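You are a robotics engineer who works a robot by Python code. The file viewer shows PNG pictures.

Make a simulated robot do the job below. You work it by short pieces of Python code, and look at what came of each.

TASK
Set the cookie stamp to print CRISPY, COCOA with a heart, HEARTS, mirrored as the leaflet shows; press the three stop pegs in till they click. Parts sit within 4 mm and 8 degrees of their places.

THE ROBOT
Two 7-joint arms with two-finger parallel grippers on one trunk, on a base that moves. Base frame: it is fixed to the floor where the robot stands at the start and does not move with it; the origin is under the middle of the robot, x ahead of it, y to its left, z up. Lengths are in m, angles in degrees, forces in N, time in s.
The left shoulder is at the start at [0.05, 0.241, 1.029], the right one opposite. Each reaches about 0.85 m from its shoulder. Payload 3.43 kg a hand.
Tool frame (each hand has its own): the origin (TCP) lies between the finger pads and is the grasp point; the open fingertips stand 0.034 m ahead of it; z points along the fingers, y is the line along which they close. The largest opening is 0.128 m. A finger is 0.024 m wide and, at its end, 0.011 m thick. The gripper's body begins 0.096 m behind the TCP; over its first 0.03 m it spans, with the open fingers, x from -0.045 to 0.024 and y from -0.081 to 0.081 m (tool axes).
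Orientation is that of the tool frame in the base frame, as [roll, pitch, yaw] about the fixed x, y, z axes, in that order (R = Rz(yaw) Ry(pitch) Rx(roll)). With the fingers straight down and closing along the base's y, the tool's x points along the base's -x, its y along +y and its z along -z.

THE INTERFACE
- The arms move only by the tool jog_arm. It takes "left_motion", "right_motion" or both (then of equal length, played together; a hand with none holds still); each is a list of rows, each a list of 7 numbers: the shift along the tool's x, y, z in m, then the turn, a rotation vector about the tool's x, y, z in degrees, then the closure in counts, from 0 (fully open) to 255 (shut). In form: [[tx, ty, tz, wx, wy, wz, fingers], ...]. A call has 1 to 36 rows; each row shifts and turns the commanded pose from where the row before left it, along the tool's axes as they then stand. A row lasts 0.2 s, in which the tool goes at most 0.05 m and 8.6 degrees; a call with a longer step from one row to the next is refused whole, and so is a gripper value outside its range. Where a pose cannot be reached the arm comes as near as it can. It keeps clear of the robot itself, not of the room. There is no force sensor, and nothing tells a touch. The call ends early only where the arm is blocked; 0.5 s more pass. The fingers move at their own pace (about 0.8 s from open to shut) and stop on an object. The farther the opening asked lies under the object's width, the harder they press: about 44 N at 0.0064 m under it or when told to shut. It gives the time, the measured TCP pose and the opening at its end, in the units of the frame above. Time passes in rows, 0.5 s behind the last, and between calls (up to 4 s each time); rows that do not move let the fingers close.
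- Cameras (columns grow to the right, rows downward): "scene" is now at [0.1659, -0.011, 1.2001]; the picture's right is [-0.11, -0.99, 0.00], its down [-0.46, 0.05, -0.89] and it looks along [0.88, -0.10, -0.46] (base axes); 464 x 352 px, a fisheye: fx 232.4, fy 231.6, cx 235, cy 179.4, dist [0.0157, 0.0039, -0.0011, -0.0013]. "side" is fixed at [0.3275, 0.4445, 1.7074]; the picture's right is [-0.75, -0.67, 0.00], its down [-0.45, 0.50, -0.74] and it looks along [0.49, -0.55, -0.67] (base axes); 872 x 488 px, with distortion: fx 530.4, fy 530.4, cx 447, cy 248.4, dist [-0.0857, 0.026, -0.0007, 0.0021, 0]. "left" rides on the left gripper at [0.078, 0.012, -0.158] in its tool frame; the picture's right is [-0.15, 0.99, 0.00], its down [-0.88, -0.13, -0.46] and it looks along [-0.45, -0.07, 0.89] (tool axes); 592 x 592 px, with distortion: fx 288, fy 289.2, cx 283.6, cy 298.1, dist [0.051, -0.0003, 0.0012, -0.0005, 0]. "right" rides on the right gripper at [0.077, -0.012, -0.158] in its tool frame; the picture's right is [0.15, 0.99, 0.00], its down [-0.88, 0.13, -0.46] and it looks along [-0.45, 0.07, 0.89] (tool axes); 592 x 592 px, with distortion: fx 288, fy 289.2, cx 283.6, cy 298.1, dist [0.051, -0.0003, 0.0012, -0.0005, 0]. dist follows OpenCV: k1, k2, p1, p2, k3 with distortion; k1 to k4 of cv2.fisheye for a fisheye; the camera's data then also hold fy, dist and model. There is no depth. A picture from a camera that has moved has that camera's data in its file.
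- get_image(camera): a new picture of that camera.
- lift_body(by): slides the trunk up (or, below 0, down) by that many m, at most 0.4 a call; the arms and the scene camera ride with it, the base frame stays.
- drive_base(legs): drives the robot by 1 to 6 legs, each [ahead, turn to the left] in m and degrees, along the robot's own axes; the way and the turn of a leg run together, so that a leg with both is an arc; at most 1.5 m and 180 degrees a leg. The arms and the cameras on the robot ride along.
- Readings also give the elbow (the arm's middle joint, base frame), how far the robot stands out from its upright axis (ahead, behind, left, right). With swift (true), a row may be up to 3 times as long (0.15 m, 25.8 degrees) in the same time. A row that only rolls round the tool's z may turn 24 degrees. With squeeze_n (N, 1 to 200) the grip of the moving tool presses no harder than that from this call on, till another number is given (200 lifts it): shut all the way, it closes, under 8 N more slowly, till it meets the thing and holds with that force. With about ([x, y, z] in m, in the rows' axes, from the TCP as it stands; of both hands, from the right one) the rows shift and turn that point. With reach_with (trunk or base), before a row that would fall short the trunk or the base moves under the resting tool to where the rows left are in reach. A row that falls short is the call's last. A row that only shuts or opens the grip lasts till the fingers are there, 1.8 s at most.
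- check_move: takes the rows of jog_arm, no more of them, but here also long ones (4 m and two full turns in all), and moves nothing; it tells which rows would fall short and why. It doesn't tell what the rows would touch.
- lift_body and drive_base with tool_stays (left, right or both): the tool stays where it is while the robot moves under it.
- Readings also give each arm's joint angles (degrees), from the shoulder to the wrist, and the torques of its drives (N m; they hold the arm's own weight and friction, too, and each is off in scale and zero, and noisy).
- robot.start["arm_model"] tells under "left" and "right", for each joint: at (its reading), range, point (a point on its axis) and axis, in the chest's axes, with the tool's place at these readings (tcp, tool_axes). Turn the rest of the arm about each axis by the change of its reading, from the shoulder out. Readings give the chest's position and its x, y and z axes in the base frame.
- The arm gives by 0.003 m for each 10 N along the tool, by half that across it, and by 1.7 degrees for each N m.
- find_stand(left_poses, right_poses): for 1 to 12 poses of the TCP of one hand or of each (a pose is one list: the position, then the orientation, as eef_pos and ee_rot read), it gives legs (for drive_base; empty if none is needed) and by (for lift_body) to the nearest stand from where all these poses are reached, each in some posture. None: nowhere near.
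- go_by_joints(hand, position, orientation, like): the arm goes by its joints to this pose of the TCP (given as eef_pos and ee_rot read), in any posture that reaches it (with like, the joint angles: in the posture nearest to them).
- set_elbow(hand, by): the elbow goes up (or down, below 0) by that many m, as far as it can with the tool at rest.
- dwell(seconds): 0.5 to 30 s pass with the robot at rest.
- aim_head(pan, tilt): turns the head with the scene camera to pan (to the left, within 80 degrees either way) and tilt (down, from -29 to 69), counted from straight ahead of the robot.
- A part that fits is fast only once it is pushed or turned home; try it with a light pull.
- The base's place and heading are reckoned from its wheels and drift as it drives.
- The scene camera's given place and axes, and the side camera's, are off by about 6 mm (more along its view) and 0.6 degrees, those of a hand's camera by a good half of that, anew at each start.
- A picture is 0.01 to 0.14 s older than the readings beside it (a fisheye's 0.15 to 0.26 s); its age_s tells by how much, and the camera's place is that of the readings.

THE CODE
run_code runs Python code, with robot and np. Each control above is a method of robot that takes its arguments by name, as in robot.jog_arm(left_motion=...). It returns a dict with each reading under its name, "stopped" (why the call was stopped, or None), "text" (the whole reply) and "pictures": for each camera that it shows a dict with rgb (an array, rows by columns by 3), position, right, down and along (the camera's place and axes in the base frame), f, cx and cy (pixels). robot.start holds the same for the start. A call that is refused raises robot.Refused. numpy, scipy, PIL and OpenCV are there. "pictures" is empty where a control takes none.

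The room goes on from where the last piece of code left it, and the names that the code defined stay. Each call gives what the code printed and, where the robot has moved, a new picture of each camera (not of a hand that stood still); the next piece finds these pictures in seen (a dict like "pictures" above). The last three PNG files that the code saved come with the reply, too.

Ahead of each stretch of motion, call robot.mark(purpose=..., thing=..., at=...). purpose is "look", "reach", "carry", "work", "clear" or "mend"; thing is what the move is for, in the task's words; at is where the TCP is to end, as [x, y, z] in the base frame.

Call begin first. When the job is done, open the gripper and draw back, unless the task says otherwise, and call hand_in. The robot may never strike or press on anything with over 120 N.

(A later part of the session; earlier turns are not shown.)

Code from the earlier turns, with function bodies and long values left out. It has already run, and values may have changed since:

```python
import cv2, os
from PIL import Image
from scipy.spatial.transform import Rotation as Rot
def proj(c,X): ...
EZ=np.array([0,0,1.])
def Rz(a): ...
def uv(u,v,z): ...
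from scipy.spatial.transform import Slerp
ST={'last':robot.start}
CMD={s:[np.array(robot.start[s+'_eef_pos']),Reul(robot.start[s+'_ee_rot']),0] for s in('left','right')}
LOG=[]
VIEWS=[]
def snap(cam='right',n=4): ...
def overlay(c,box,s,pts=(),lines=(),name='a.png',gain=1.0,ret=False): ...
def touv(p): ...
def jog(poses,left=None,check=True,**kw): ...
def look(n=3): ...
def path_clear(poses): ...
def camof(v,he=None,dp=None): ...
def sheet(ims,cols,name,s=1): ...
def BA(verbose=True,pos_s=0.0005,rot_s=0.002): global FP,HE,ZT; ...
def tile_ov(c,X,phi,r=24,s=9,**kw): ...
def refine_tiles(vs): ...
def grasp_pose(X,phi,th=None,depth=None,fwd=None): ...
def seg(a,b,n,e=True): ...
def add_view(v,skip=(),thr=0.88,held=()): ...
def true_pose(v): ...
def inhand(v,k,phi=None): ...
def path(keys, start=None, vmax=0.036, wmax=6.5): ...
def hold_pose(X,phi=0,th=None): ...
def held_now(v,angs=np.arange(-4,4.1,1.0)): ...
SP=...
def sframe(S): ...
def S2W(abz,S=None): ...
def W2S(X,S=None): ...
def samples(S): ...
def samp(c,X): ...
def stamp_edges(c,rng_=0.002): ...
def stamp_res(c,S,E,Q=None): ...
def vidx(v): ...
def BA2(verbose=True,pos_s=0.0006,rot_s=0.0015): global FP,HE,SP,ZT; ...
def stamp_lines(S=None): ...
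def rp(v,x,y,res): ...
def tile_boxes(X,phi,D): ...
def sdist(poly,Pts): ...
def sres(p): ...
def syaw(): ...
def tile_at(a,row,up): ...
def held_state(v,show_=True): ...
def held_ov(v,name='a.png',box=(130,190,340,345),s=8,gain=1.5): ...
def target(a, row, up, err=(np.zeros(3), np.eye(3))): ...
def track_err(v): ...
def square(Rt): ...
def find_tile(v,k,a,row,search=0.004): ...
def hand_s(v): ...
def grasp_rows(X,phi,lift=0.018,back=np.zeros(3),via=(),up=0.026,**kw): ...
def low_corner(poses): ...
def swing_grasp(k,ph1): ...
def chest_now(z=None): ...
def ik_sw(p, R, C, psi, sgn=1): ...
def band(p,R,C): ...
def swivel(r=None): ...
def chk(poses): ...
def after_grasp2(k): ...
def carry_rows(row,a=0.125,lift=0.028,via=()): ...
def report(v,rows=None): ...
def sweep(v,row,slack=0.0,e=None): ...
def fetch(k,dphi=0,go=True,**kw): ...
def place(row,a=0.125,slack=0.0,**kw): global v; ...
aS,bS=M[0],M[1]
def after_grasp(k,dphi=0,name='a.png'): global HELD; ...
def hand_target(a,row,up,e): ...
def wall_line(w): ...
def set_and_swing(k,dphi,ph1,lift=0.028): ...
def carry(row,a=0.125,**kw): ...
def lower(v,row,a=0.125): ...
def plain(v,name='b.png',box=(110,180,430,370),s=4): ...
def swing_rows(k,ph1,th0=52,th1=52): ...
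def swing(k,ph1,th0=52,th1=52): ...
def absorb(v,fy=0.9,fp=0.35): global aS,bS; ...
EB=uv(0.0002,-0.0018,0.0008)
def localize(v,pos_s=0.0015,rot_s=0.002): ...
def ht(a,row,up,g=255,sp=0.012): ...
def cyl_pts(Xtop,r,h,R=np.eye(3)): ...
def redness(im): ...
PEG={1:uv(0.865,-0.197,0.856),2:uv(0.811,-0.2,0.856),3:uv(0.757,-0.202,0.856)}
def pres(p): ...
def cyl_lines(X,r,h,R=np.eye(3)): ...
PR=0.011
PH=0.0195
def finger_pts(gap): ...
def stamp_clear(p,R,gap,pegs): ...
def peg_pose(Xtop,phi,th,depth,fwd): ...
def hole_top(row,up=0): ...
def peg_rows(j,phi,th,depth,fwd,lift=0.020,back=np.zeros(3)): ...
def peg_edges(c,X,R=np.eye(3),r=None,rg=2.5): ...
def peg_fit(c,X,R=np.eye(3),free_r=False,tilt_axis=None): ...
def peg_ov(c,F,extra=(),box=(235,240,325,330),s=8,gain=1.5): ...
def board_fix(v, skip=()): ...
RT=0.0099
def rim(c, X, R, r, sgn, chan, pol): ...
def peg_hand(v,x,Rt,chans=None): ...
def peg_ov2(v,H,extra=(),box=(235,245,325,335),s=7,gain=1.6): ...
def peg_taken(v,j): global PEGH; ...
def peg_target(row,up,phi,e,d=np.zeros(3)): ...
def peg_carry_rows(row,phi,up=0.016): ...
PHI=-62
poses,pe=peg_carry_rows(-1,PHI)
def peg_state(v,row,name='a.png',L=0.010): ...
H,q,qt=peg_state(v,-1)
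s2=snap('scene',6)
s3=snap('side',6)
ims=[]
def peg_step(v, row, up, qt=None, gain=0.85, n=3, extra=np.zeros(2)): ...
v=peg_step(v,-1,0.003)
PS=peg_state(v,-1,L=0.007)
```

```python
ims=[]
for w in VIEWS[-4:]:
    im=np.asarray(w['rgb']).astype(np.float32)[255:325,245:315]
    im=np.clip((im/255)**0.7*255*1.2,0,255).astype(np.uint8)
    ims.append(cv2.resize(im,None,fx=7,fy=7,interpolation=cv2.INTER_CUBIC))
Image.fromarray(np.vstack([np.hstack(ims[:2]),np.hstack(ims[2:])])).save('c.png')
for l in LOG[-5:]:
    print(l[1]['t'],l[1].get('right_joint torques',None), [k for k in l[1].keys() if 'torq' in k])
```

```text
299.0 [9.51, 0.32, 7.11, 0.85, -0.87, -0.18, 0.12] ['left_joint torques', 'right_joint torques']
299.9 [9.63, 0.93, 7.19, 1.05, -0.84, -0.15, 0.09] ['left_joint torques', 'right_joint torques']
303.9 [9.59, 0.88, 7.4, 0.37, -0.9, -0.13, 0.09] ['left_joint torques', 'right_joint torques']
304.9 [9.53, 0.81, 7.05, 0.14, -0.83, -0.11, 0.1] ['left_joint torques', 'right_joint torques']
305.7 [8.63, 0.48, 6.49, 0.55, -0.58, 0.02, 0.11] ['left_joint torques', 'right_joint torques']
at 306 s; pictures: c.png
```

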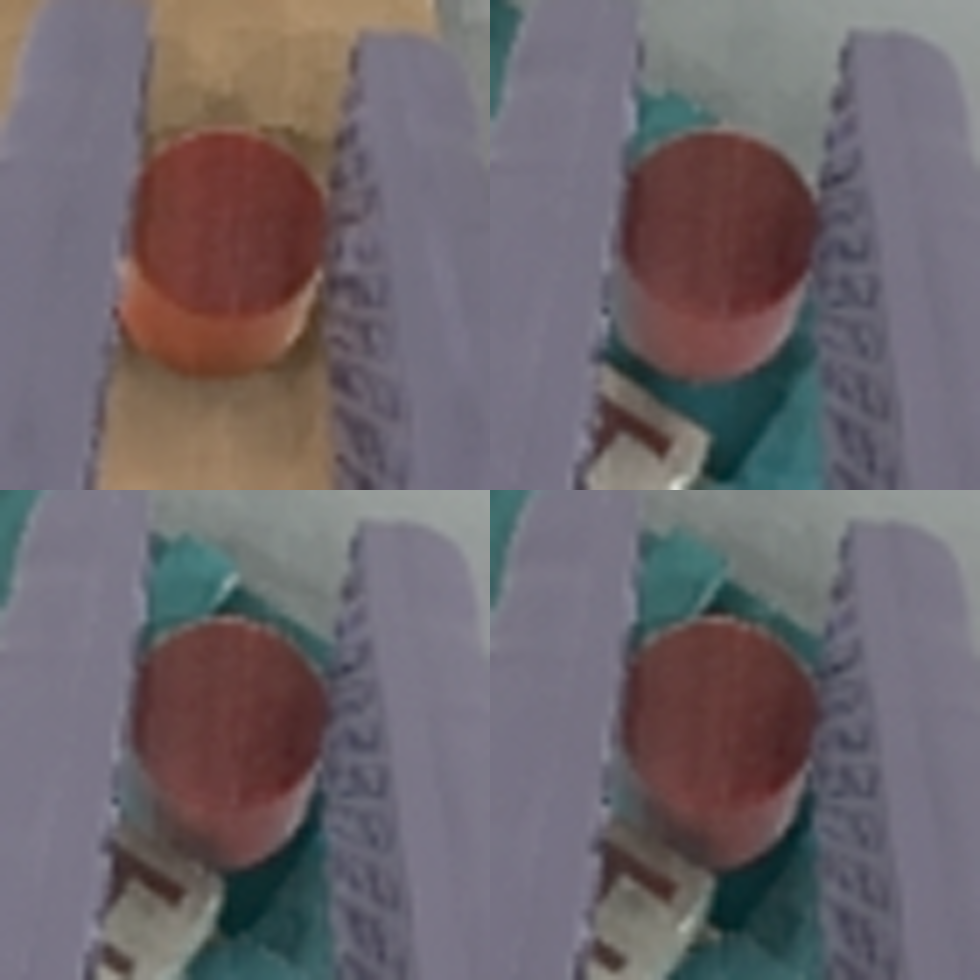

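```python
p,R=true_pose(v)
print('clear',stamp_clear(p,R,0.021,[]), 'at home',stamp_clear(p-0.0048*EZ,R,0.021,[]))
print({k:(round(x,5) if isinstance(x,float) else x) for k,x in SP.items()},PR,RT,PH)
print(len(VIEWS))
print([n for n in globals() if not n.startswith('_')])
```

```text
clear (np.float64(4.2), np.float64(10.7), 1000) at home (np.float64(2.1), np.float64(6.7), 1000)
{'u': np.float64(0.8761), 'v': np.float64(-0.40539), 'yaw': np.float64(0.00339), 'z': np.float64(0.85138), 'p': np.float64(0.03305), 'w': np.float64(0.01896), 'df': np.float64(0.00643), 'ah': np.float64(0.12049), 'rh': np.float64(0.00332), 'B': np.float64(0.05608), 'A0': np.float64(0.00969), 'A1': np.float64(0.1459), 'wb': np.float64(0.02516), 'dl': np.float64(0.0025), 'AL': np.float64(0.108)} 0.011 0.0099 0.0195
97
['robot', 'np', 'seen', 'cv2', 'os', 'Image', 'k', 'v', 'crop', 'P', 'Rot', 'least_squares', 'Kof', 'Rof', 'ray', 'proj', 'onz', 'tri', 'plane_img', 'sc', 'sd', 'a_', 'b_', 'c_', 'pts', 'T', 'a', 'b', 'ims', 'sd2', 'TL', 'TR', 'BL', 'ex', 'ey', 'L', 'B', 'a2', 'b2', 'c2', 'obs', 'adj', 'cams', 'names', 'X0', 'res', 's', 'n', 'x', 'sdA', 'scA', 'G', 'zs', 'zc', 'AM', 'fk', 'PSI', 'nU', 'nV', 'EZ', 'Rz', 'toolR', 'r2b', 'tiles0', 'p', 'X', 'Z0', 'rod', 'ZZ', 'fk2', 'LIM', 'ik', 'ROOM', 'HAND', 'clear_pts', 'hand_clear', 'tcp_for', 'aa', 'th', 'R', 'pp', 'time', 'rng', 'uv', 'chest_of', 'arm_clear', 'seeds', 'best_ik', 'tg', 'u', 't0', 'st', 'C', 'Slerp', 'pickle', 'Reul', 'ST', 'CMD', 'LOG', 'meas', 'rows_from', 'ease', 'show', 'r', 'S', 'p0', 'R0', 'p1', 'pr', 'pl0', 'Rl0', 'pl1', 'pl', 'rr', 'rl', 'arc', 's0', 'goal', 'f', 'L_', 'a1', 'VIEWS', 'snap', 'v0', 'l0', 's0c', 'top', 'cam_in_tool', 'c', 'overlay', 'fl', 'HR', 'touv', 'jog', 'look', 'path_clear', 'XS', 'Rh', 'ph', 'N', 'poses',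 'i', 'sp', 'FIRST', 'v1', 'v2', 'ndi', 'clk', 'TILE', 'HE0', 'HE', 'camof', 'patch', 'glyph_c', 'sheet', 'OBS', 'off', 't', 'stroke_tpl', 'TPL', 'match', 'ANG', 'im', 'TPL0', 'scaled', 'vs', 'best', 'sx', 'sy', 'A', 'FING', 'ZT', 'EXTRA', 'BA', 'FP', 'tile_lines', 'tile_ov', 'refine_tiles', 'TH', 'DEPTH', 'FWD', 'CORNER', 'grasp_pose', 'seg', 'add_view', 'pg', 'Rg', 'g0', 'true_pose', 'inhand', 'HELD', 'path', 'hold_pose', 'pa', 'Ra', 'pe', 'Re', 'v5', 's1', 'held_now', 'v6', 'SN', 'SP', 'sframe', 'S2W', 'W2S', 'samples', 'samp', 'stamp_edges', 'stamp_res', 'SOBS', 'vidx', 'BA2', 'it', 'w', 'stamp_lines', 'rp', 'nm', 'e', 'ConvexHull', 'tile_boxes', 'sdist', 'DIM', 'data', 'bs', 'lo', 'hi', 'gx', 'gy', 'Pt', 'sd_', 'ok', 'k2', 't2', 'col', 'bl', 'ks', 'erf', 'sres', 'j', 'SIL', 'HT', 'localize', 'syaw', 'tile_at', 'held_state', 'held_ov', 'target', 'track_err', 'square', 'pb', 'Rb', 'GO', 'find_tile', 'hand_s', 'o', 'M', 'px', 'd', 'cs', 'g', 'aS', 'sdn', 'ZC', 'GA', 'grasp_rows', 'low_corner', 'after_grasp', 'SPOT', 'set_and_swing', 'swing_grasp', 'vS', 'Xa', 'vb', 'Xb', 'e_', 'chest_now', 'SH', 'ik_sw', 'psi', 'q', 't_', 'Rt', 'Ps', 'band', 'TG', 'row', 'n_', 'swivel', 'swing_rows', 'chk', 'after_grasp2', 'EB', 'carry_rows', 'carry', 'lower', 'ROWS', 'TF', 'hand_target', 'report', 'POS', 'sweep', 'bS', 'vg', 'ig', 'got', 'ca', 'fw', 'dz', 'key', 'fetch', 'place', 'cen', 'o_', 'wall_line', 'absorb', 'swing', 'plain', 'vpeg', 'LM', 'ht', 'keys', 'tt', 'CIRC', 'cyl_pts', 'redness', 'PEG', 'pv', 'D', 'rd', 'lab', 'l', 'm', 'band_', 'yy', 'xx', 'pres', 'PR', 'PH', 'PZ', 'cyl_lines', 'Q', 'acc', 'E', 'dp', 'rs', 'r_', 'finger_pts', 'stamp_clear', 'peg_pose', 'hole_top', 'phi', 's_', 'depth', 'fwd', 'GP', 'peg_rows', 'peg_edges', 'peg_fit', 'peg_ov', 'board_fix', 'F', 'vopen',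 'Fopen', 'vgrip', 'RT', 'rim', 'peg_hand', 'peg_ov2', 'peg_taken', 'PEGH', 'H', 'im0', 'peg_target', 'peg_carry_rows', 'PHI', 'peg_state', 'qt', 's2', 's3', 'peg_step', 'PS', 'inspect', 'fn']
at 306 s; pictures: none, as the robot has not moved
```

```python
s_=snap('side',n=6);c_=snap('scene',n=6)
a=cv2.resize(np.asarray(s_['rgb']).astype(np.uint8)[80:150,395:455],None,fx=9,fy=9,interpolation=cv2.INTER_CUBIC)
b=cv2.resize(np.asarray(c_['rgb']).astype(np.uint8)[55:115,365:415],(540,630),interpolation=cv2.INTER_CUBIC)
Image.fromarray(np.hstack([a,b])).save('c.png')
im=np.asarray(v['rgb']).astype(np.float32)[235:295,185:255]
im=np.clip((im/255)**0.6*255*1.3,0,255).astype(np.uint8)
Image.fromarray(cv2.resize(im,None,fx=12,fy=12,interpolation=cv2.INTER_CUBIC)).save('d.png')
```

```text
at 306 s; pictures: c.png, d.png
```

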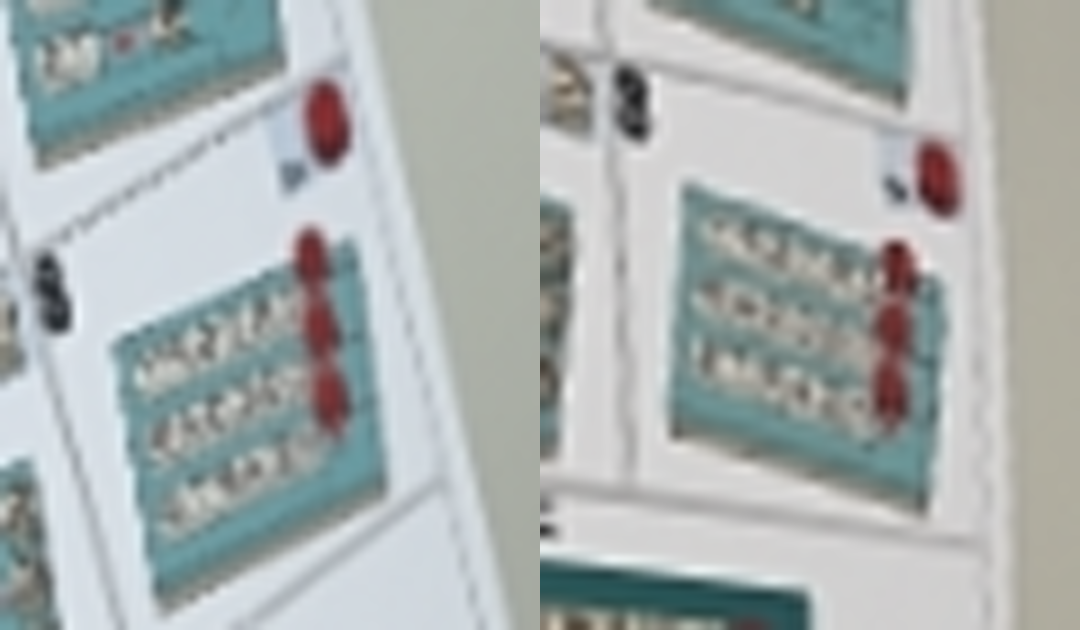

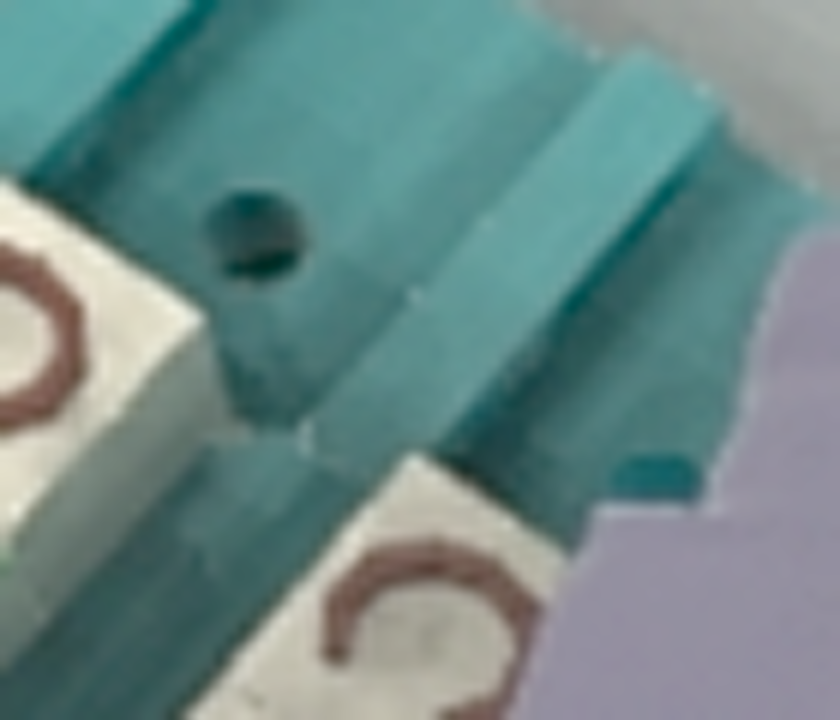

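```python
def peg_state(v,row,name='a.png',L=0.005):
    H=peg_hand(v,PEGH['x'],PEGH['R']);p,R=true_pose(v)
    tip=H['X']-(PH+L)*H['R'][:,2];q=W2S(H['X']);qt=W2S(tip)
    print('  peg x',(H['x']*1000).round(2),'disc %+.2f'%(H['dr']*1000),np.round(np.array(H['sd'])*1000,2),'| top off a %.2f b %.2f, head above floor %.2f | tip off a %.2f b %.2f'%((q[0]-SP['ah'])*1000,(q[1]-row*SP['p'])*1000,(q[2]+SP['df']-PH)*1000,(qt[0]-SP['ah'])*1000,(qt[1]-row*SP['p'])*1000),'track',(touv(track_err(v)[0])*1000).round(2),'torques',ST['last']['right_joint torques'])
    Image.fromarray(peg_ov2(v,H,stamp_lines(),box=(200,200,360,360),s=6)).save(name);return H,q,qt
PS=peg_state(v,-1)
v=peg_step(v,-1,0.0018)
PS=peg_state(v,-1)
```

```text
peg x [-7.36  0.12 27.01] disc -0.50 [1.34 1.19 1.36] | top off a 0.44 b 0.26, head above floor 4.82 | tip off a 0.56 b 0.23 track [ 0.57 -1.77  1.84] torques [8.63, 0.48, 6.49, 0.55, -0.58, 0.02, 0.11]
t 306.6 stop None uvz [ 0.8339 -0.5112  0.8917] err mm [-1.9 -0.8  4. ] deg [-0.45  0.7   0.13] gap 0.019 
   q [84.9, 77.5, -90.6, 89.2, -140.4, 75.5, 84.5] elbow [ 0.459 -0.399  1.074] chest [0.2913, 0.1723, 1.0819]
  loc letters 9 edges 32 med 0.11 dp [ 2.66 -1.   -0.74] [ 0.06 -0.04  0.04]
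  peg x [-7.42  0.12 26.95] disc -0.50 [1.13 0.77 1.72] | top off a 0.13 b 0.22, head above floor 3.34 | tip off a 0.41 b 0.30 track [ 0.71 -1.79  3.25] torques [6.98, -0.23, 5.12, 1.34, 0.41, -0.08, 0.16]
at 307 s; pictures: scene, side, a.png
```

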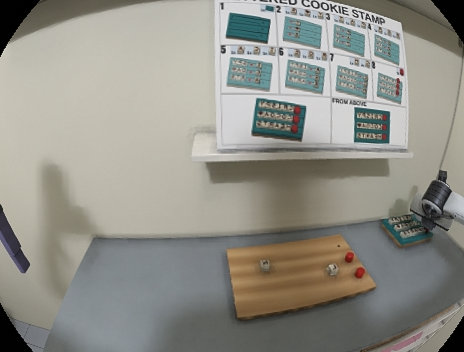

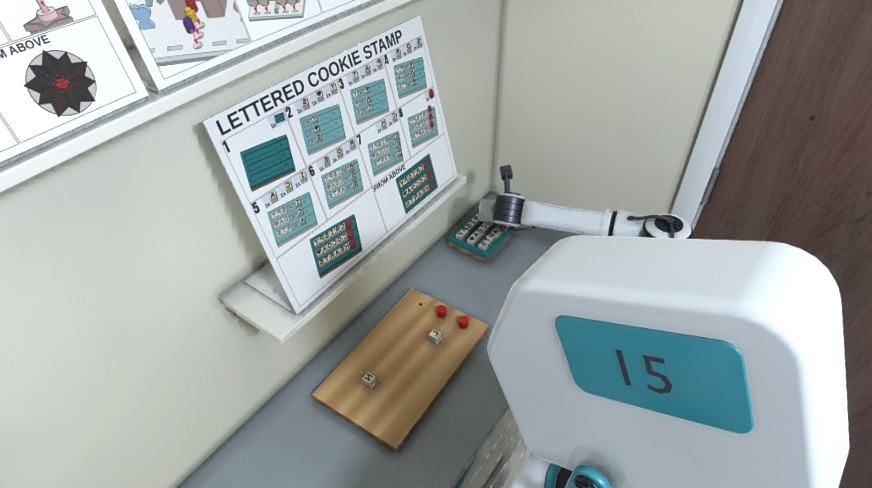

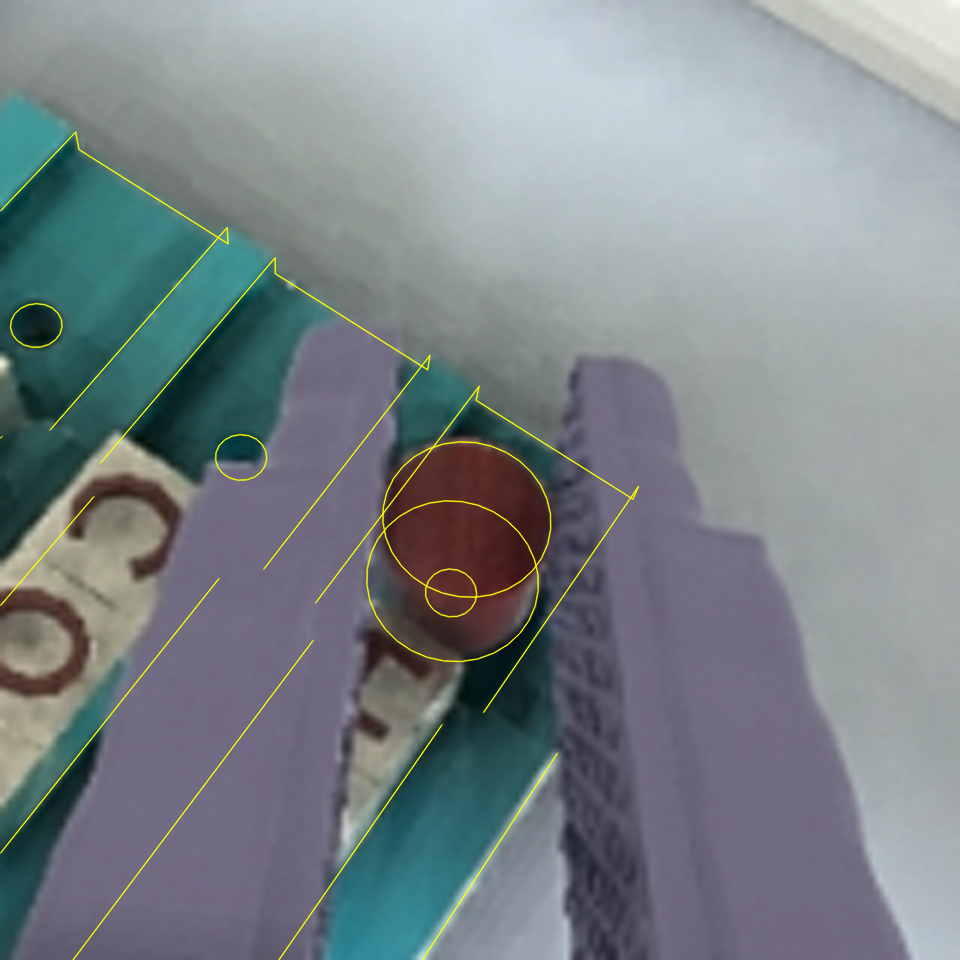

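```python
v=peg_step(v,-1,-0.0008,gain=0.5)
PS=peg_state(v,-1)
```

```text
t 307.4 stop None uvz [ 0.8356 -0.5113  0.8894] err mm [-0.1 -1.   5.8] deg [-0.35  0.8   0.13] gap 0.019 
   q [84.6, 77.5, -90.6, 89.2, -140.6, 75.2, 84.8] elbow [ 0.458 -0.4    1.073] chest [0.2904, 0.1735, 1.0821]
  loc letters 9 edges 32 med 0.11 dp [ 0.98 -0.94 -0.44] [ 0.05 -0.05 -0.  ]
  peg x [-7.41  0.12 26.95] disc -0.60 [0.1  0.87 1.67] | top off a 0.20 b 0.29, head above floor 1.37 | tip off a 0.51 b 0.43 track [ 0.86 -1.96  5.4 ] torques [5.49, 0.17, 4.2, 0.93, 0.79, -0.23, 0.16]
at 307 s; pictures: scene, side, a.png
```

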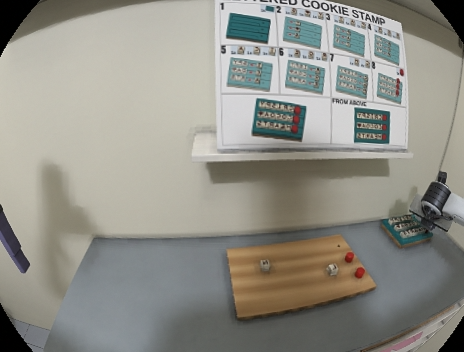

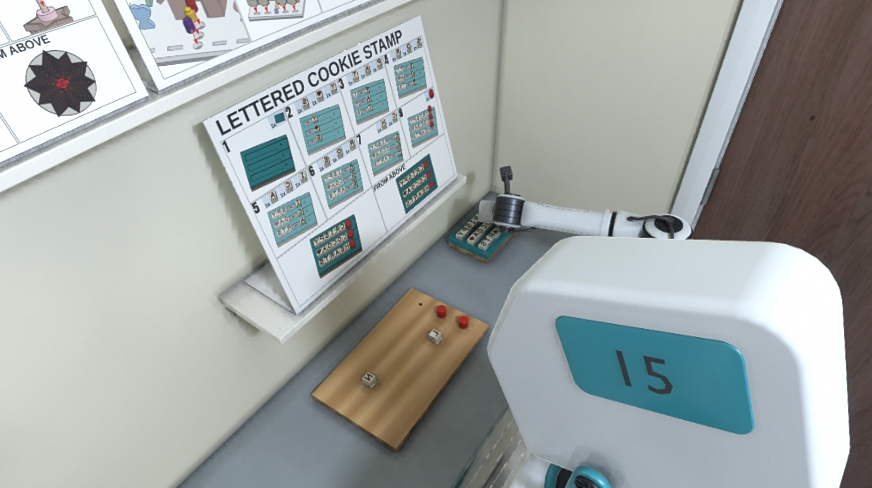

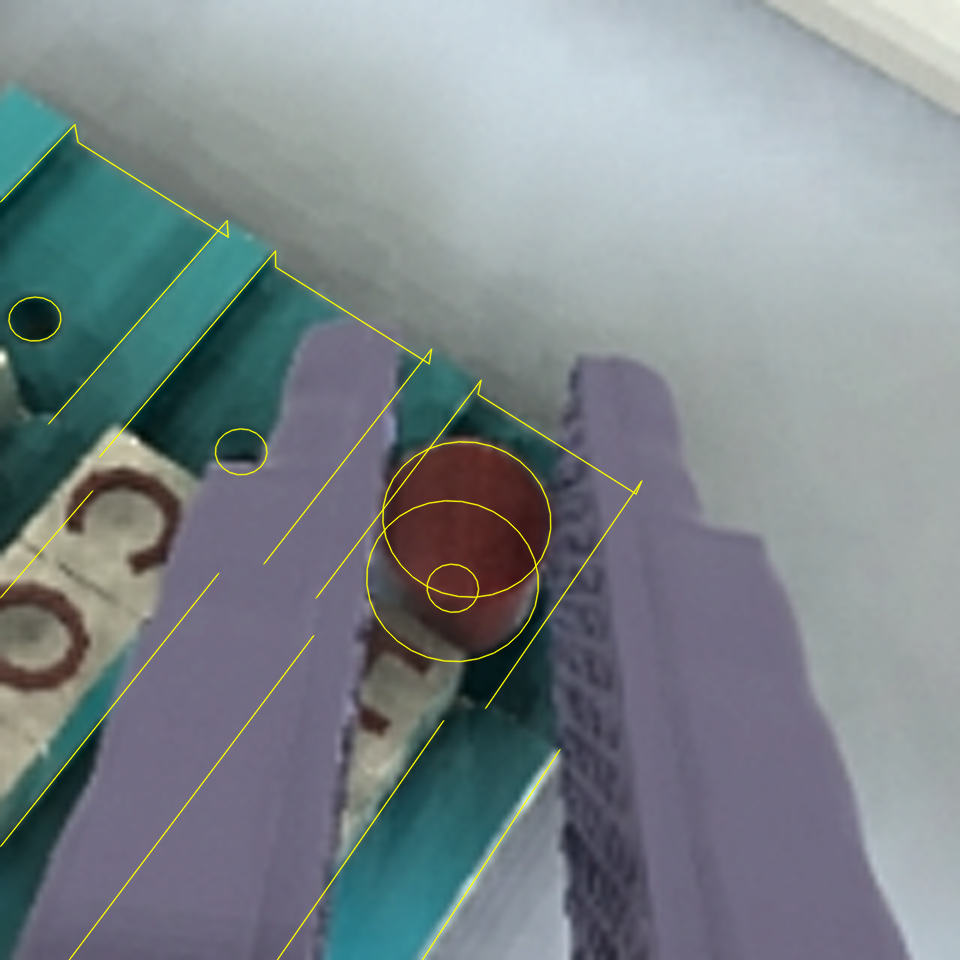

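```python
v=peg_step(v,-1,-0.0031,gain=0.0)
PS=peg_state(v,-1)
```

```text
t 308.1 stop None uvz [ 0.835  -0.512   0.8867] err mm [-0.7 -1.8  7.6] deg [-0.23  0.9   0.2 ] gap 0.019 
   q [84.1, 77.5, -90.7, 89.2, -140.9, 74.8, 85.4] elbow [ 0.458 -0.4    1.073] chest [0.29, 0.1738, 1.0821]
  loc letters 9 edges 33 med 0.09 dp [ 1.36 -0.23 -0.14] [ 0.01  0.01 -0.02]
  peg x [-7.95  0.12 26.34] disc +0.20 [0.12 1.88 1.04] | top off a -0.47 b -0.25, head above floor -1.02 | tip off a -0.14 b -0.07 track [ 0.64 -1.99  7.46] torques [3.52, 0.04, 2.66, 0.98, 1.52, -0.19, 0.16]
at 308 s; pictures: scene, side, a.png
```

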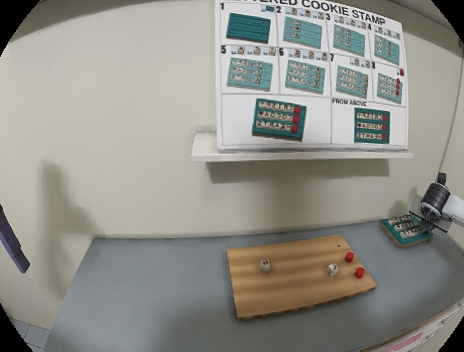

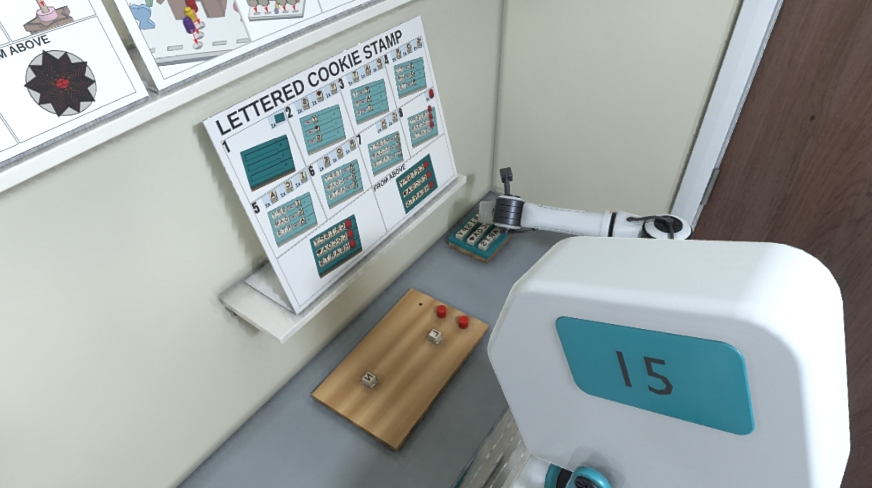

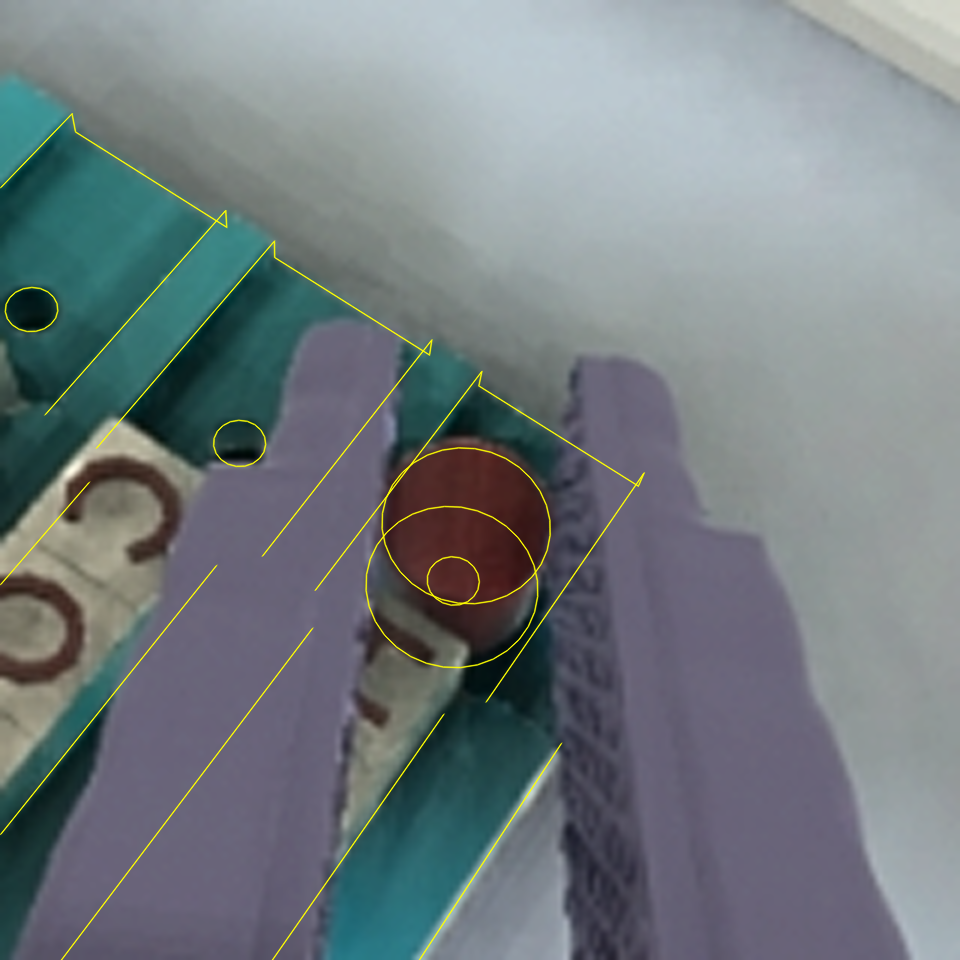

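```python
def far_rim(v,x=None):
    p,R=true_pose(v);c=camof(v);X=p+R@(PEGH['x'] if x is None else x);Rp=R@PEGH['R']
    a,A,ga=rim(c,X,Rp,RT,1,(-1,1,0),1)
    return np.median(a/np.cos(A))*1000,a.std()*1000
for w in VIEWS[-7:]:
    p,R=true_pose(w);q=W2S(p+R@PEGH['x'])
    print('far rim %.2f sd %.2f'%far_rim(w),'a %.2f b %.2f up %.2f'%((q[0]-SP['ah'])*1000,(q[1]+SP['p'])*1000,(q[2]+SP['df']-PH)*1000),'cmd z %.4f'%w['cmd'][0][2],'gap',w['gap'])
p,R=true_pose(v);print(stamp_clear(p,R,0.021,[]))
ims=[]
for w in VIEWS[-4:]:
    im=np.asarray(w['rgb']).astype(np.float32)[255:325,245:315]
    im=np.clip((im/255)**0.7*255*1.2,0,255).astype(np.uint8)
    ims.append(cv2.resize(im,None,fx=7,fy=7,interpolation=cv2.INTER_CUBIC))
Image.fromarray(np.vstack([np.hstack(ims[:2]),np.hstack(ims[2:])])).save('c.png')
```

```text
far rim 0.80 sd 0.16 a -333.43 b 22.71 up -8.95 cmd z 0.8782 gap 0.019
far rim 0.77 sd 0.19 a 0.64 b 0.74 up 16.11 cmd z 0.9030 gap 0.019
far rim 0.94 sd 0.15 a -0.18 b -0.12 up 6.18 cmd z 0.8939 gap 0.019
far rim 0.94 sd 0.13 a -0.16 b -0.06 up 4.82 cmd z 0.8907 gap 0.019
far rim 0.94 sd 0.17 a -0.40 b -0.06 up 3.33 cmd z 0.8877 gap 0.019
far rim 0.94 sd 0.15 a -0.33 b 0.02 up 1.36 cmd z 0.8836 gap 0.019
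far rim 0.94 sd 0.18 a -0.28 b -0.15 up -1.02 cmd z 0.8791 gap 0.019
(np.float64(1.2), np.float64(6.0), 1000)
at 308 s; pictures: c.png
```

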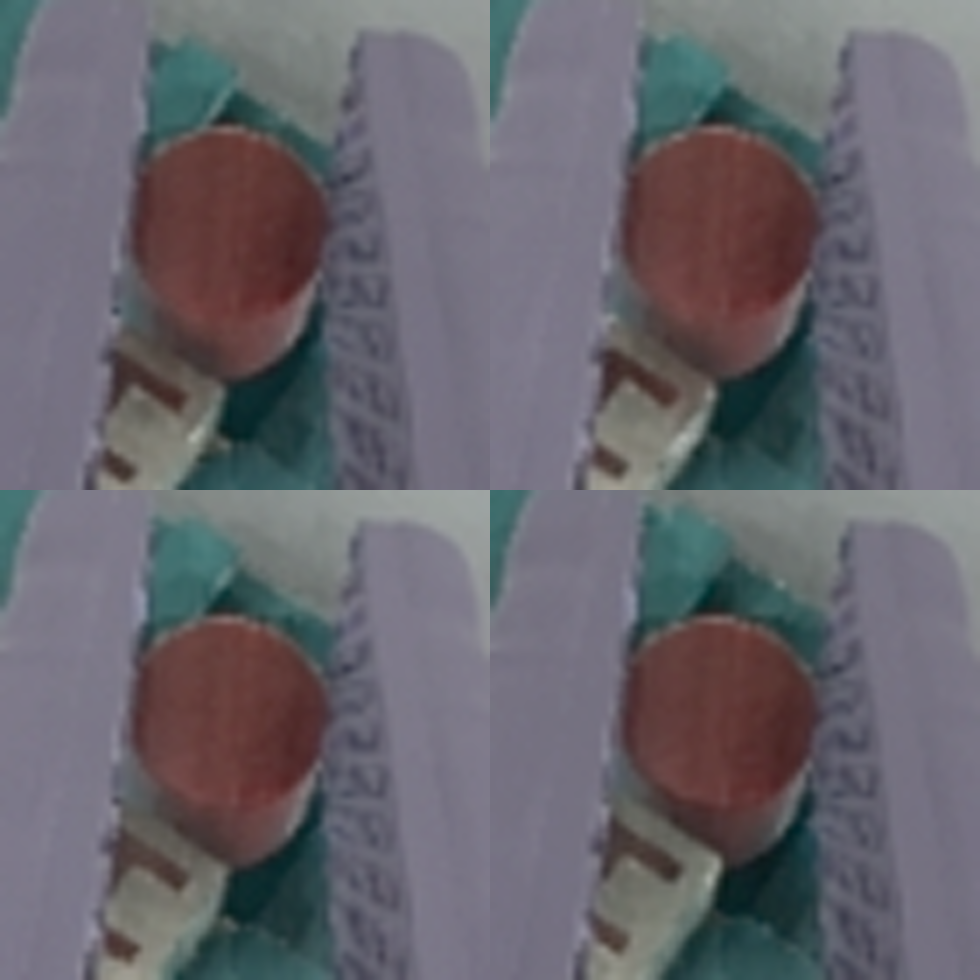

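```python
def peg_now(v,row,name='a.png'):
    p,R=true_pose(v);X=p+R@PEGH['x'];Rp=R@PEGH['R'];q=W2S(X);qt=W2S(X-(PH+0.005)*Rp[:,2])
    H=dict(X=X,R=Rp,x=PEGH['x'])
    print('  far rim %.2f sd %.2f'%far_rim(v),'| top off a %.2f b %.2f, up %.2f | tip a %.2f b %.2f'%((q[0]-SP['ah'])*1000,(q[1]-row*SP['p'])*1000,(q[2]+SP['df']-PH)*1000,(qt[0]-SP['ah'])*1000,(qt[1]-row*SP['p'])*1000),'track',(touv(track_err(v)[0])*1000).round(2),'tq',ST['last']['right_joint torques'],'clear',stamp_clear(p,R,0.021,[]))
    Image.fromarray(peg_ov2(v,H,stamp_lines(),box=(200,200,360,360),s=6)).save(name);return H,q,qt
def vmove(dz,n=2,d=np.zeros(3),g=255):
    p0,R0,_=CMD['right'];jog(seg((p0,R0,g),(p0+d+dz*EZ,R0,g),n));v=look(4);localize(v);return v
v=vmove(-0.003);PS=peg_now(v,-1)
```

```text
t 308.6 stop None uvz [ 0.8348 -0.5119  0.8866] err mm [-0.9 -1.6 10.5] deg [-0.48  1.1   0.33] gap 0.019 
   q [84.0, 77.6, -90.7, 89.4, -141.3, 74.7, 85.7] elbow [ 0.454 -0.402  1.07 ] chest [0.2899, 0.1739, 1.0821]
  loc letters 9 edges 32 med 0.07 dp [ 1.41 -0.06  0.  ] [-0.   -0.02  0.11]
  far rim 0.99 sd 0.18 | top off a -0.47 b -0.30, up -0.91 | tip a -0.04 b -0.10 track [ 0.51 -1.7  10.51] tq [2.1, 0.25, 1.35, 1.39, 2.36, 0.03, 0.11] clear (np.float64(1.2), np.float64(6.0), 1000)
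at 309 s; pictures: scene, side, a.png
```

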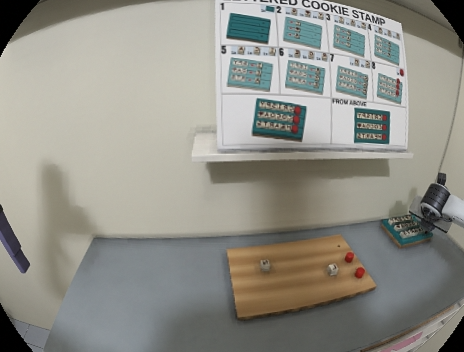

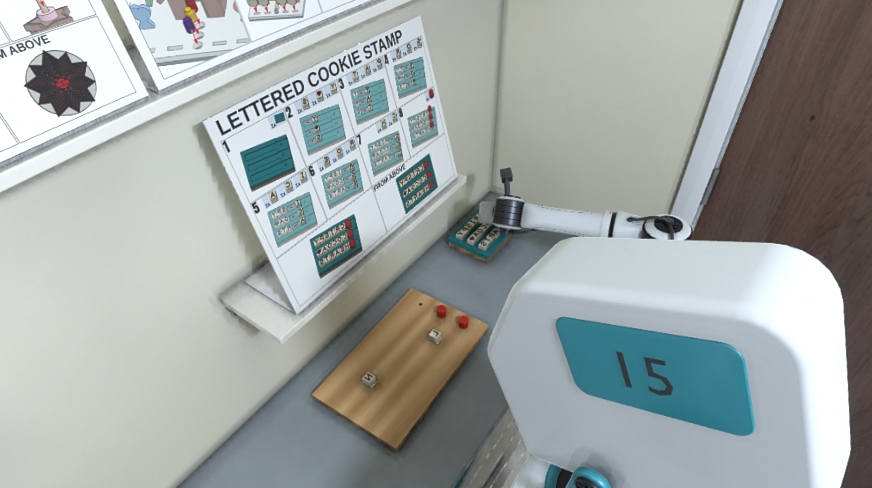

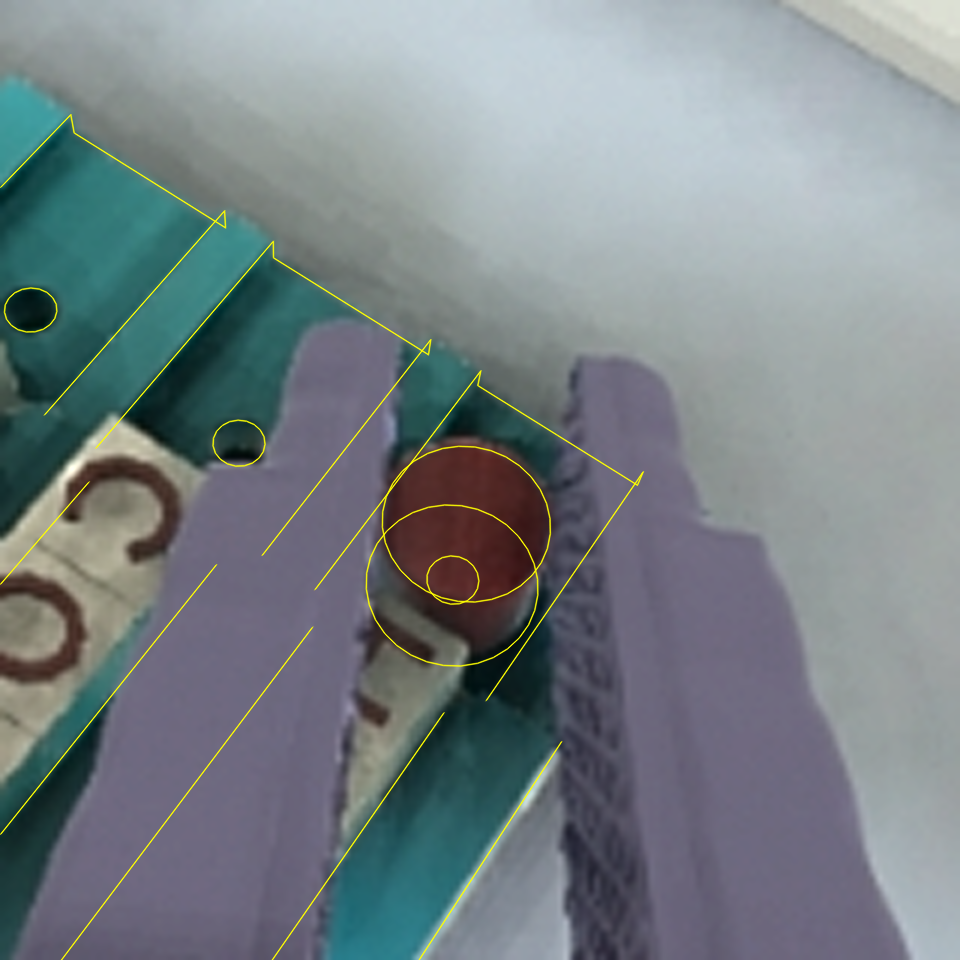

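```python
robot.mark(purpose='work',thing='light pull on the near stop peg',at=list(map(float,CMD['right'][0]+0.012*EZ)))
v=vmove(0.012,n=4);PS=peg_now(v,-1)
```

```text
t 309.8 stop None uvz [ 0.8354 -0.5125  0.887 ] err mm [-0.4 -2.2 -1.1] deg [-0.42  0.1  -0.07] gap 0.019 
   q [84.4, 77.5, -90.2, 88.9, -139.9, 75.2, 84.2] elbow [ 0.457 -0.4    1.071] chest [0.2929, 0.1727, 1.0808]
  loc letters 9 edges 31 med 0.11 dp [ 1.49 -0.16 -0.47] [ 0.02 -0.06  0.02]
  far rim 0.94 sd 0.14 | top off a -0.15 b 0.11, up -1.24 | tip a -0.05 b 0.03 track [ 1.13 -2.36 -1.56] tq [10.67, 0.8, 7.9, 0.01, -1.1, 0.0, 0.06] clear (np.float64(1.3), np.float64(5.7), 1000)
at 310 s; pictures: scene, side, a.png
```

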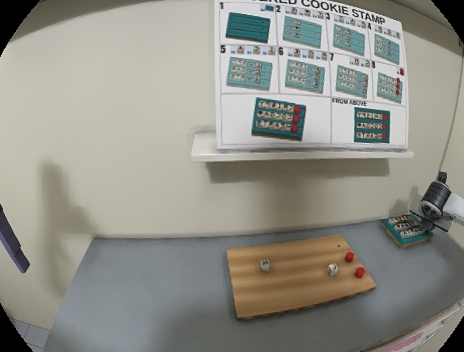

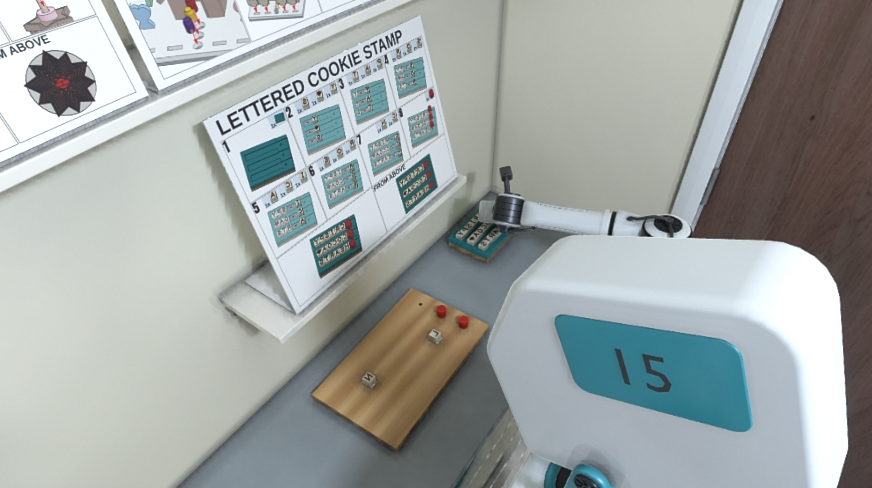

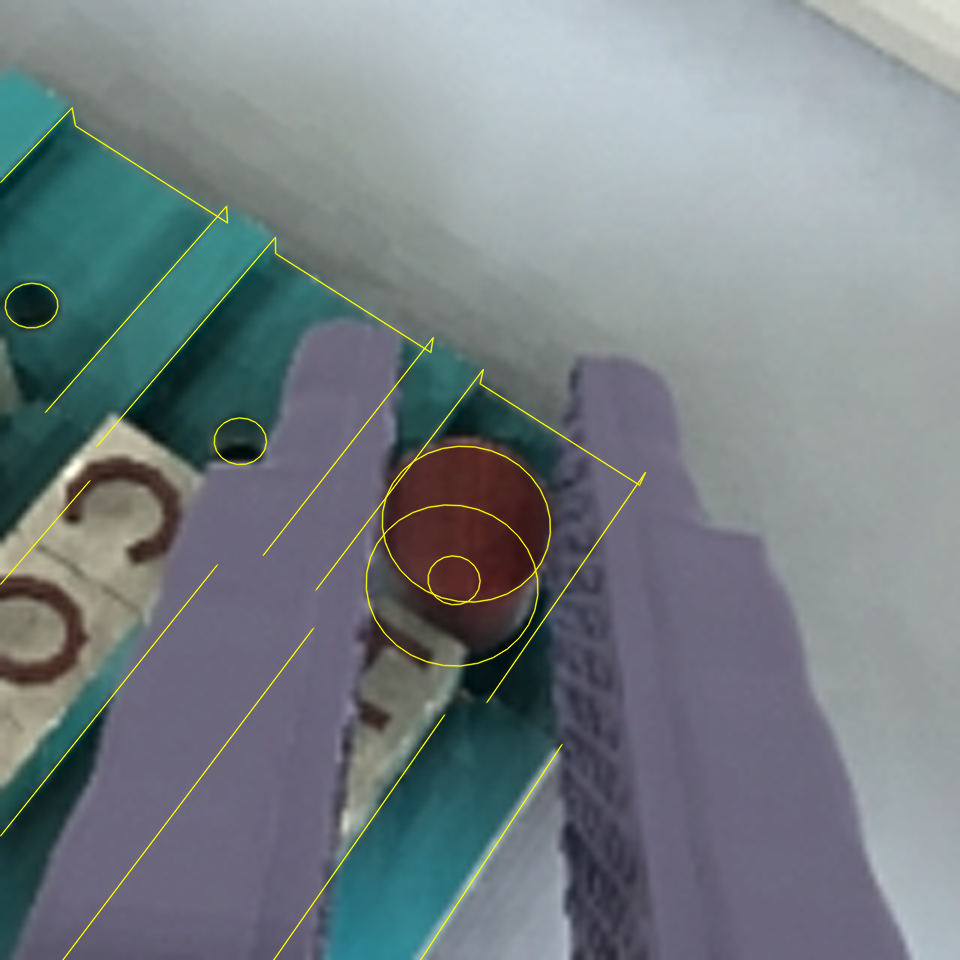

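```python
print({k:touv(x).round(4) for k,x in PEG.items()} if isinstance(PEG,dict) else [touv(x).round(4) for x in PEG])
print(PEGH)
for row,nb in((0,[-1]),(1,[0,-1])):
    print('row',row)
    for th in(30,36,42,48):
        for phi in(-48,-56,-64,-75,-90):
            out=[]
            for depth,fwd in((0.007,0.002),(0.008,0.002),(0.008,0.0)):
                p,R=peg_pose(hole_top(row,-0.0012),phi,th,depth,fwd)
                out.append((stamp_clear(p,R,0.021,nb)[0::2],stamp_clear(p,R,0.026,nb)[2]))
            print(th,phi,[(float(a[0]),float(a[1]),float(b)) for a,b in out],np.round(np.array(path_clear([(p,R,0)]))*1000))
```

```text
{1: array([ 0.8662, -0.1933,  0.8555]), 2: array([ 0.8112, -0.1954,  0.8555]), 3: array([ 0.7564, -0.1972,  0.8555])}
{'x': array([-0.0078,  0.0001,  0.0265]), 'R': array([[ 0.66  ,  0.    ,  0.7513],
       [ 0.    , -1.    ,  0.    ],
       [ 0.7513,  0.    , -0.66  ]]), 'low0': np.float64(-0.001566488747198739), 'j': 1}
row 0
30 -48 [(1.6, 7.3, 7.2), (1.1, 6.8, 6.7), (0.0, 5.1, 4.9)] [ 57.  74. 105. 100.]
30 -56 [(3.2, 4.7, 4.2), (2.7, 4.2, 3.7), (1.0, 2.6, 2.0)] [ 47.  60. 117. 100.]
30 -64 [(4.1, 2.4, 1.4), (4.1, 2.0, 0.9), (2.8, 0.5, 0.0)] [ 37.  49. 128. 100.]
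30 -75 [(5.3, 0.1, 0.0), (4.9, 0.0, 0.0), (3.9, 0.0, 0.0)] [ 24.  41. 129. 100.]
30 -90 [(9.5, 0.0, 0.0), (9.0, 0.0, 0.0), (7.3, 0.0, 0.0)] [ 11.  36. 127. 100.]
36 -48 [(1.0, 5.8, 5.7), (0.5, 5.2, 5.1), (0.0, 3.6, 3.5)] [ 66.  64. 115.  90.]
36 -56 [(2.4, 3.5, 2.9), (1.8, 2.9, 2.3), (0.2, 1.4, 0.8)] [ 54.  46. 128.  90.]
36 -64 [(4.0, 1.4, 0.5), (3.5, 0.9, 0.0), (1.9, 0.0, 0.0)] [ 43.  31. 140.  90.]
36 -75 [(4.6, 0.0, 0.0), (4.2, 0.0, 0.0), (3.5, 0.0, 0.0)] [ 28.  20. 151.  90.]
36 -90 [(8.3, 0.0, 0.0), (7.7, 0.0, 0.0), (6.1, 0.0, 0.0)] [ 11.  15. 150.  90.]
42 -48 [(0.4, 4.3, 4.2), (0.0, 3.6, 3.5), (0.0, 2.2, 2.0)] [ 75.  62. 125.  79.]
42 -56 [(1.5, 2.2, 1.7), (0.9, 1.6, 1.0), (0.0, 0.4, 0.0)] [ 61.  41. 139.  79.]
42 -64 [(3.0, 0.5, 0.0), (2.4, 0.0, 0.0), (1.1, 0.0, 0.0)] [ 48.  22. 152.  79.]
42 -75 [(4.0, 0.0, 0.0), (3.7, 0.0, 0.0), (2.6, 0.0, 0.0)] [ 31.   7. 169.  79.]
42 -90 [(6.9, 0.0, 0.0), (6.2, 0.0, 0.0), (4.8, 0.0, 0.0)] [ 11.   3. 172.  79.]
48 -48 [(0.0, 2.7, 2.6), (0.0, 2.0, 1.9), (0.0, 0.8, 0.6)] [ 83.  68. 134.  67.]
48 -56 [(0.6, 0.9, 0.5), (0.2, 0.2, 0.0), (0.0, 0.0, 0.0)] [ 68.  45. 149.  67.]
48 -64 [(2.0, 0.0, 0.0), (1.3, 0.0, 0.0), (0.2, 0.0, 0.0)] [ 54.  25. 163.  67.]
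48 -75 [(3.5, 0.0, 0.0), (2.8, 0.0, 0.0), (1.5, 0.0, 0.0)] [ 35.   9. 181.  67.]
48 -90 [(5.5, 0.0, 0.0), (4.8, 0.0, 0.0), (3.5, 0.0, 0.0)] [ 11.   6. 194.  67.]
row 1
30 -48 [(1.6, 7.3, 7.2), (1.1, 6.8, 6.7), (0.0, 5.1, 5.0)] [ 24.  68. 105. 100.]
30 -56 [(3.3, 4.7, 4.2), (2.7, 4.3, 3.7), (1.0, 2.6, 2.0)] [ 13.  58. 117. 100.]
30 -64 [(5.0, 2.5, 1.4), (4.5, 2.0, 0.9), (2.8, 0.6, 0.0)] [  4.  49. 128. 100.]
30 -75 [(7.1, 0.2, 0.0), (6.6, 0.0, 0.0), (4.9, 0.0, 0.0)] [ -9.  41. 130. 100.]
30 -90 [(9.5, 0.0, 0.0), (9.1, 0.0, 0.0), (7.3, 0.0, 0.0)] [-22.  36. 127. 100.]
36 -48 [(1.0, 5.8, 5.7), (0.5, 5.3, 5.1), (0.0, 3.6, 3.5)] [ 33.  54. 115.  90.]
36 -56 [(2.4, 3.5, 3.0), (1.8, 3.0, 2.4), (0.2, 1.5, 0.8)] [ 21.  39. 128.  90.]
36 -64 [(4.1, 1.5, 0.5), (3.5, 1.0, 0.0), (2.0, 0.0, 0.0)] [ 10.  29. 140.  90.]
36 -75 [(6.0, 0.0, 0.0), (5.4, 0.0, 0.0), (3.8, 0.0, 0.0)] [ -5.  20. 152.  90.]
36 -90 [(8.3, 0.0, 0.0), (7.7, 0.0, 0.0), (6.1, 0.0, 0.0)] [-22.  15. 150.  90.]
42 -48 [(0.4, 4.3, 4.2), (0.0, 3.7, 3.6), (0.0, 2.2, 2.0)] [ 42.  47. 125.  79.]
42 -56 [(1.5, 2.2, 1.7), (0.9, 1.6, 1.0), (0.0, 0.5, 0.0)] [ 28.  29. 139.  79.]
42 -64 [(3.0, 0.6, 0.0), (2.4, 0.1, 0.0), (1.2, 0.0, 0.0)] [ 15.  17. 152.  79.]
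42 -75 [(4.8, 0.0, 0.0), (4.2, 0.0, 0.0), (2.7, 0.0, 0.0)] [ -2.   7. 170.  79.]
42 -90 [(6.9, 0.0, 0.0), (6.3, 0.0, 0.0), (4.8, 0.0, 0.0)] [-22.   3. 172.  79.]
48 -48 [(0.0, 2.8, 2.6), (0.0, 2.0, 1.9), (0.0, 0.8, 0.6)] [ 50.  49. 134.  67.]
48 -56 [(0.6, 1.0, 0.5), (0.2, 0.2, 0.0), (0.0, 0.0, 0.0)] [ 35.  29. 149.  67.]
48 -64 [(2.0, 0.0, 0.0), (1.4, 0.0, 0.0), (0.2, 0.0, 0.0)] [ 21.  16. 163.  67.]
48 -75 [(3.6, 0.0, 0.0), (2.8, 0.0, 0.0), (1.5, 0.0, 0.0)] [  1.   9. 181.  67.]
48 -90 [(5.5, 0.0, 0.0), (4.7, 0.0, 0.0), (3.5, 0.0, 0.0)] [-22.   6. 194.  67.]
at 310 s; pictures: none, as the robot has not moved
```

```python
p,R=true_pose(v)
print([stamp_clear(p,R,g,[]) for g in(0.024,0.027,0.030,0.033)])
def carry_rows2(start,x,Rt,row,phi,up=0.014,via=None):
    p0,R0,_=start;Re=Rz(6.9+phi)@Rt.T;pe=hole_top(row,up)-Re@x-EB;sl=Slerp([0,1],Rot.from_matrix([R0,Re]))
    def at(u_,v_,z_,s): R=sl(s).as_matrix();return uv(u_,v_,z_+PH)-R@x,R,255
    X0=touv(p0+R0@x);E=touv(hole_top(row))
    keys=[(p0+0.014*EZ,R0,255,0.005),at(X0[0]+0.002,X0[1]-0.02,0.872,0.03)+(0.016,),at(0.5*(X0[0]+E[0]),-0.36,0.893,0.5),at(E[0]-0.001,E[1]+0.02,0.889,0.97),(pe+0.016*EZ,Re,255,0.018),(pe,Re,255,0.007)]
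    return path(keys,start=start),pe
for ph_ in(-50,-35,-20,0):
    poses,pg=peg_rows(2,ph_,33,0.0075,0.0025,lift=0.024)
    Rg=poses[-1][1];f=Rg[:,0]*[1,1,0];f/=np.linalg.norm(f);Rt=Rg.T@np.array([f,np.cross(EZ,f),EZ]).T;x=Rg.T@(PEG[2]-pg)
    c2,pe=carry_rows2(poses[-1],x,Rt,0,-54)
    print(ph_,len(poses),len(c2),np.round(path_clear(poses)*1000),np.round(path_clear(c2)*1000))
    print('   ',chk(poses)[:300]);print('   ',chk(poses[::2]+[poses[-1]]+c2[::2]+[c2[-1]])[:400])
```

```text
[(np.float64(1.1), np.float64(5.2), 1000), (np.float64(0.9), np.float64(4.8), 1000), (np.float64(0.0), np.float64(4.3), 1000), (np.float64(0.0), np.float64(4.0), 1000)]
-50 15 18 [ 90.   6. 161.  73.] [ 53. -23. 120.  90.]
    every row is in reach
    every row is in reach
-35 15 18 [ 90.  11. 161.  73.] [ 52. -19. 120.  90.]
    every row is in reach
    every row is in reach
-20 15 18 [ 90.  15. 161.  73.] [ 52. -14. 120.  90.]
    every row is in reach
    every row is in reach
0 16 18 [ 90.  22. 161.  73.] [ 52.  -8. 120.  90.]
    every row is in reach
    every row is in reach
at 310 s; pictures: scene, side
```

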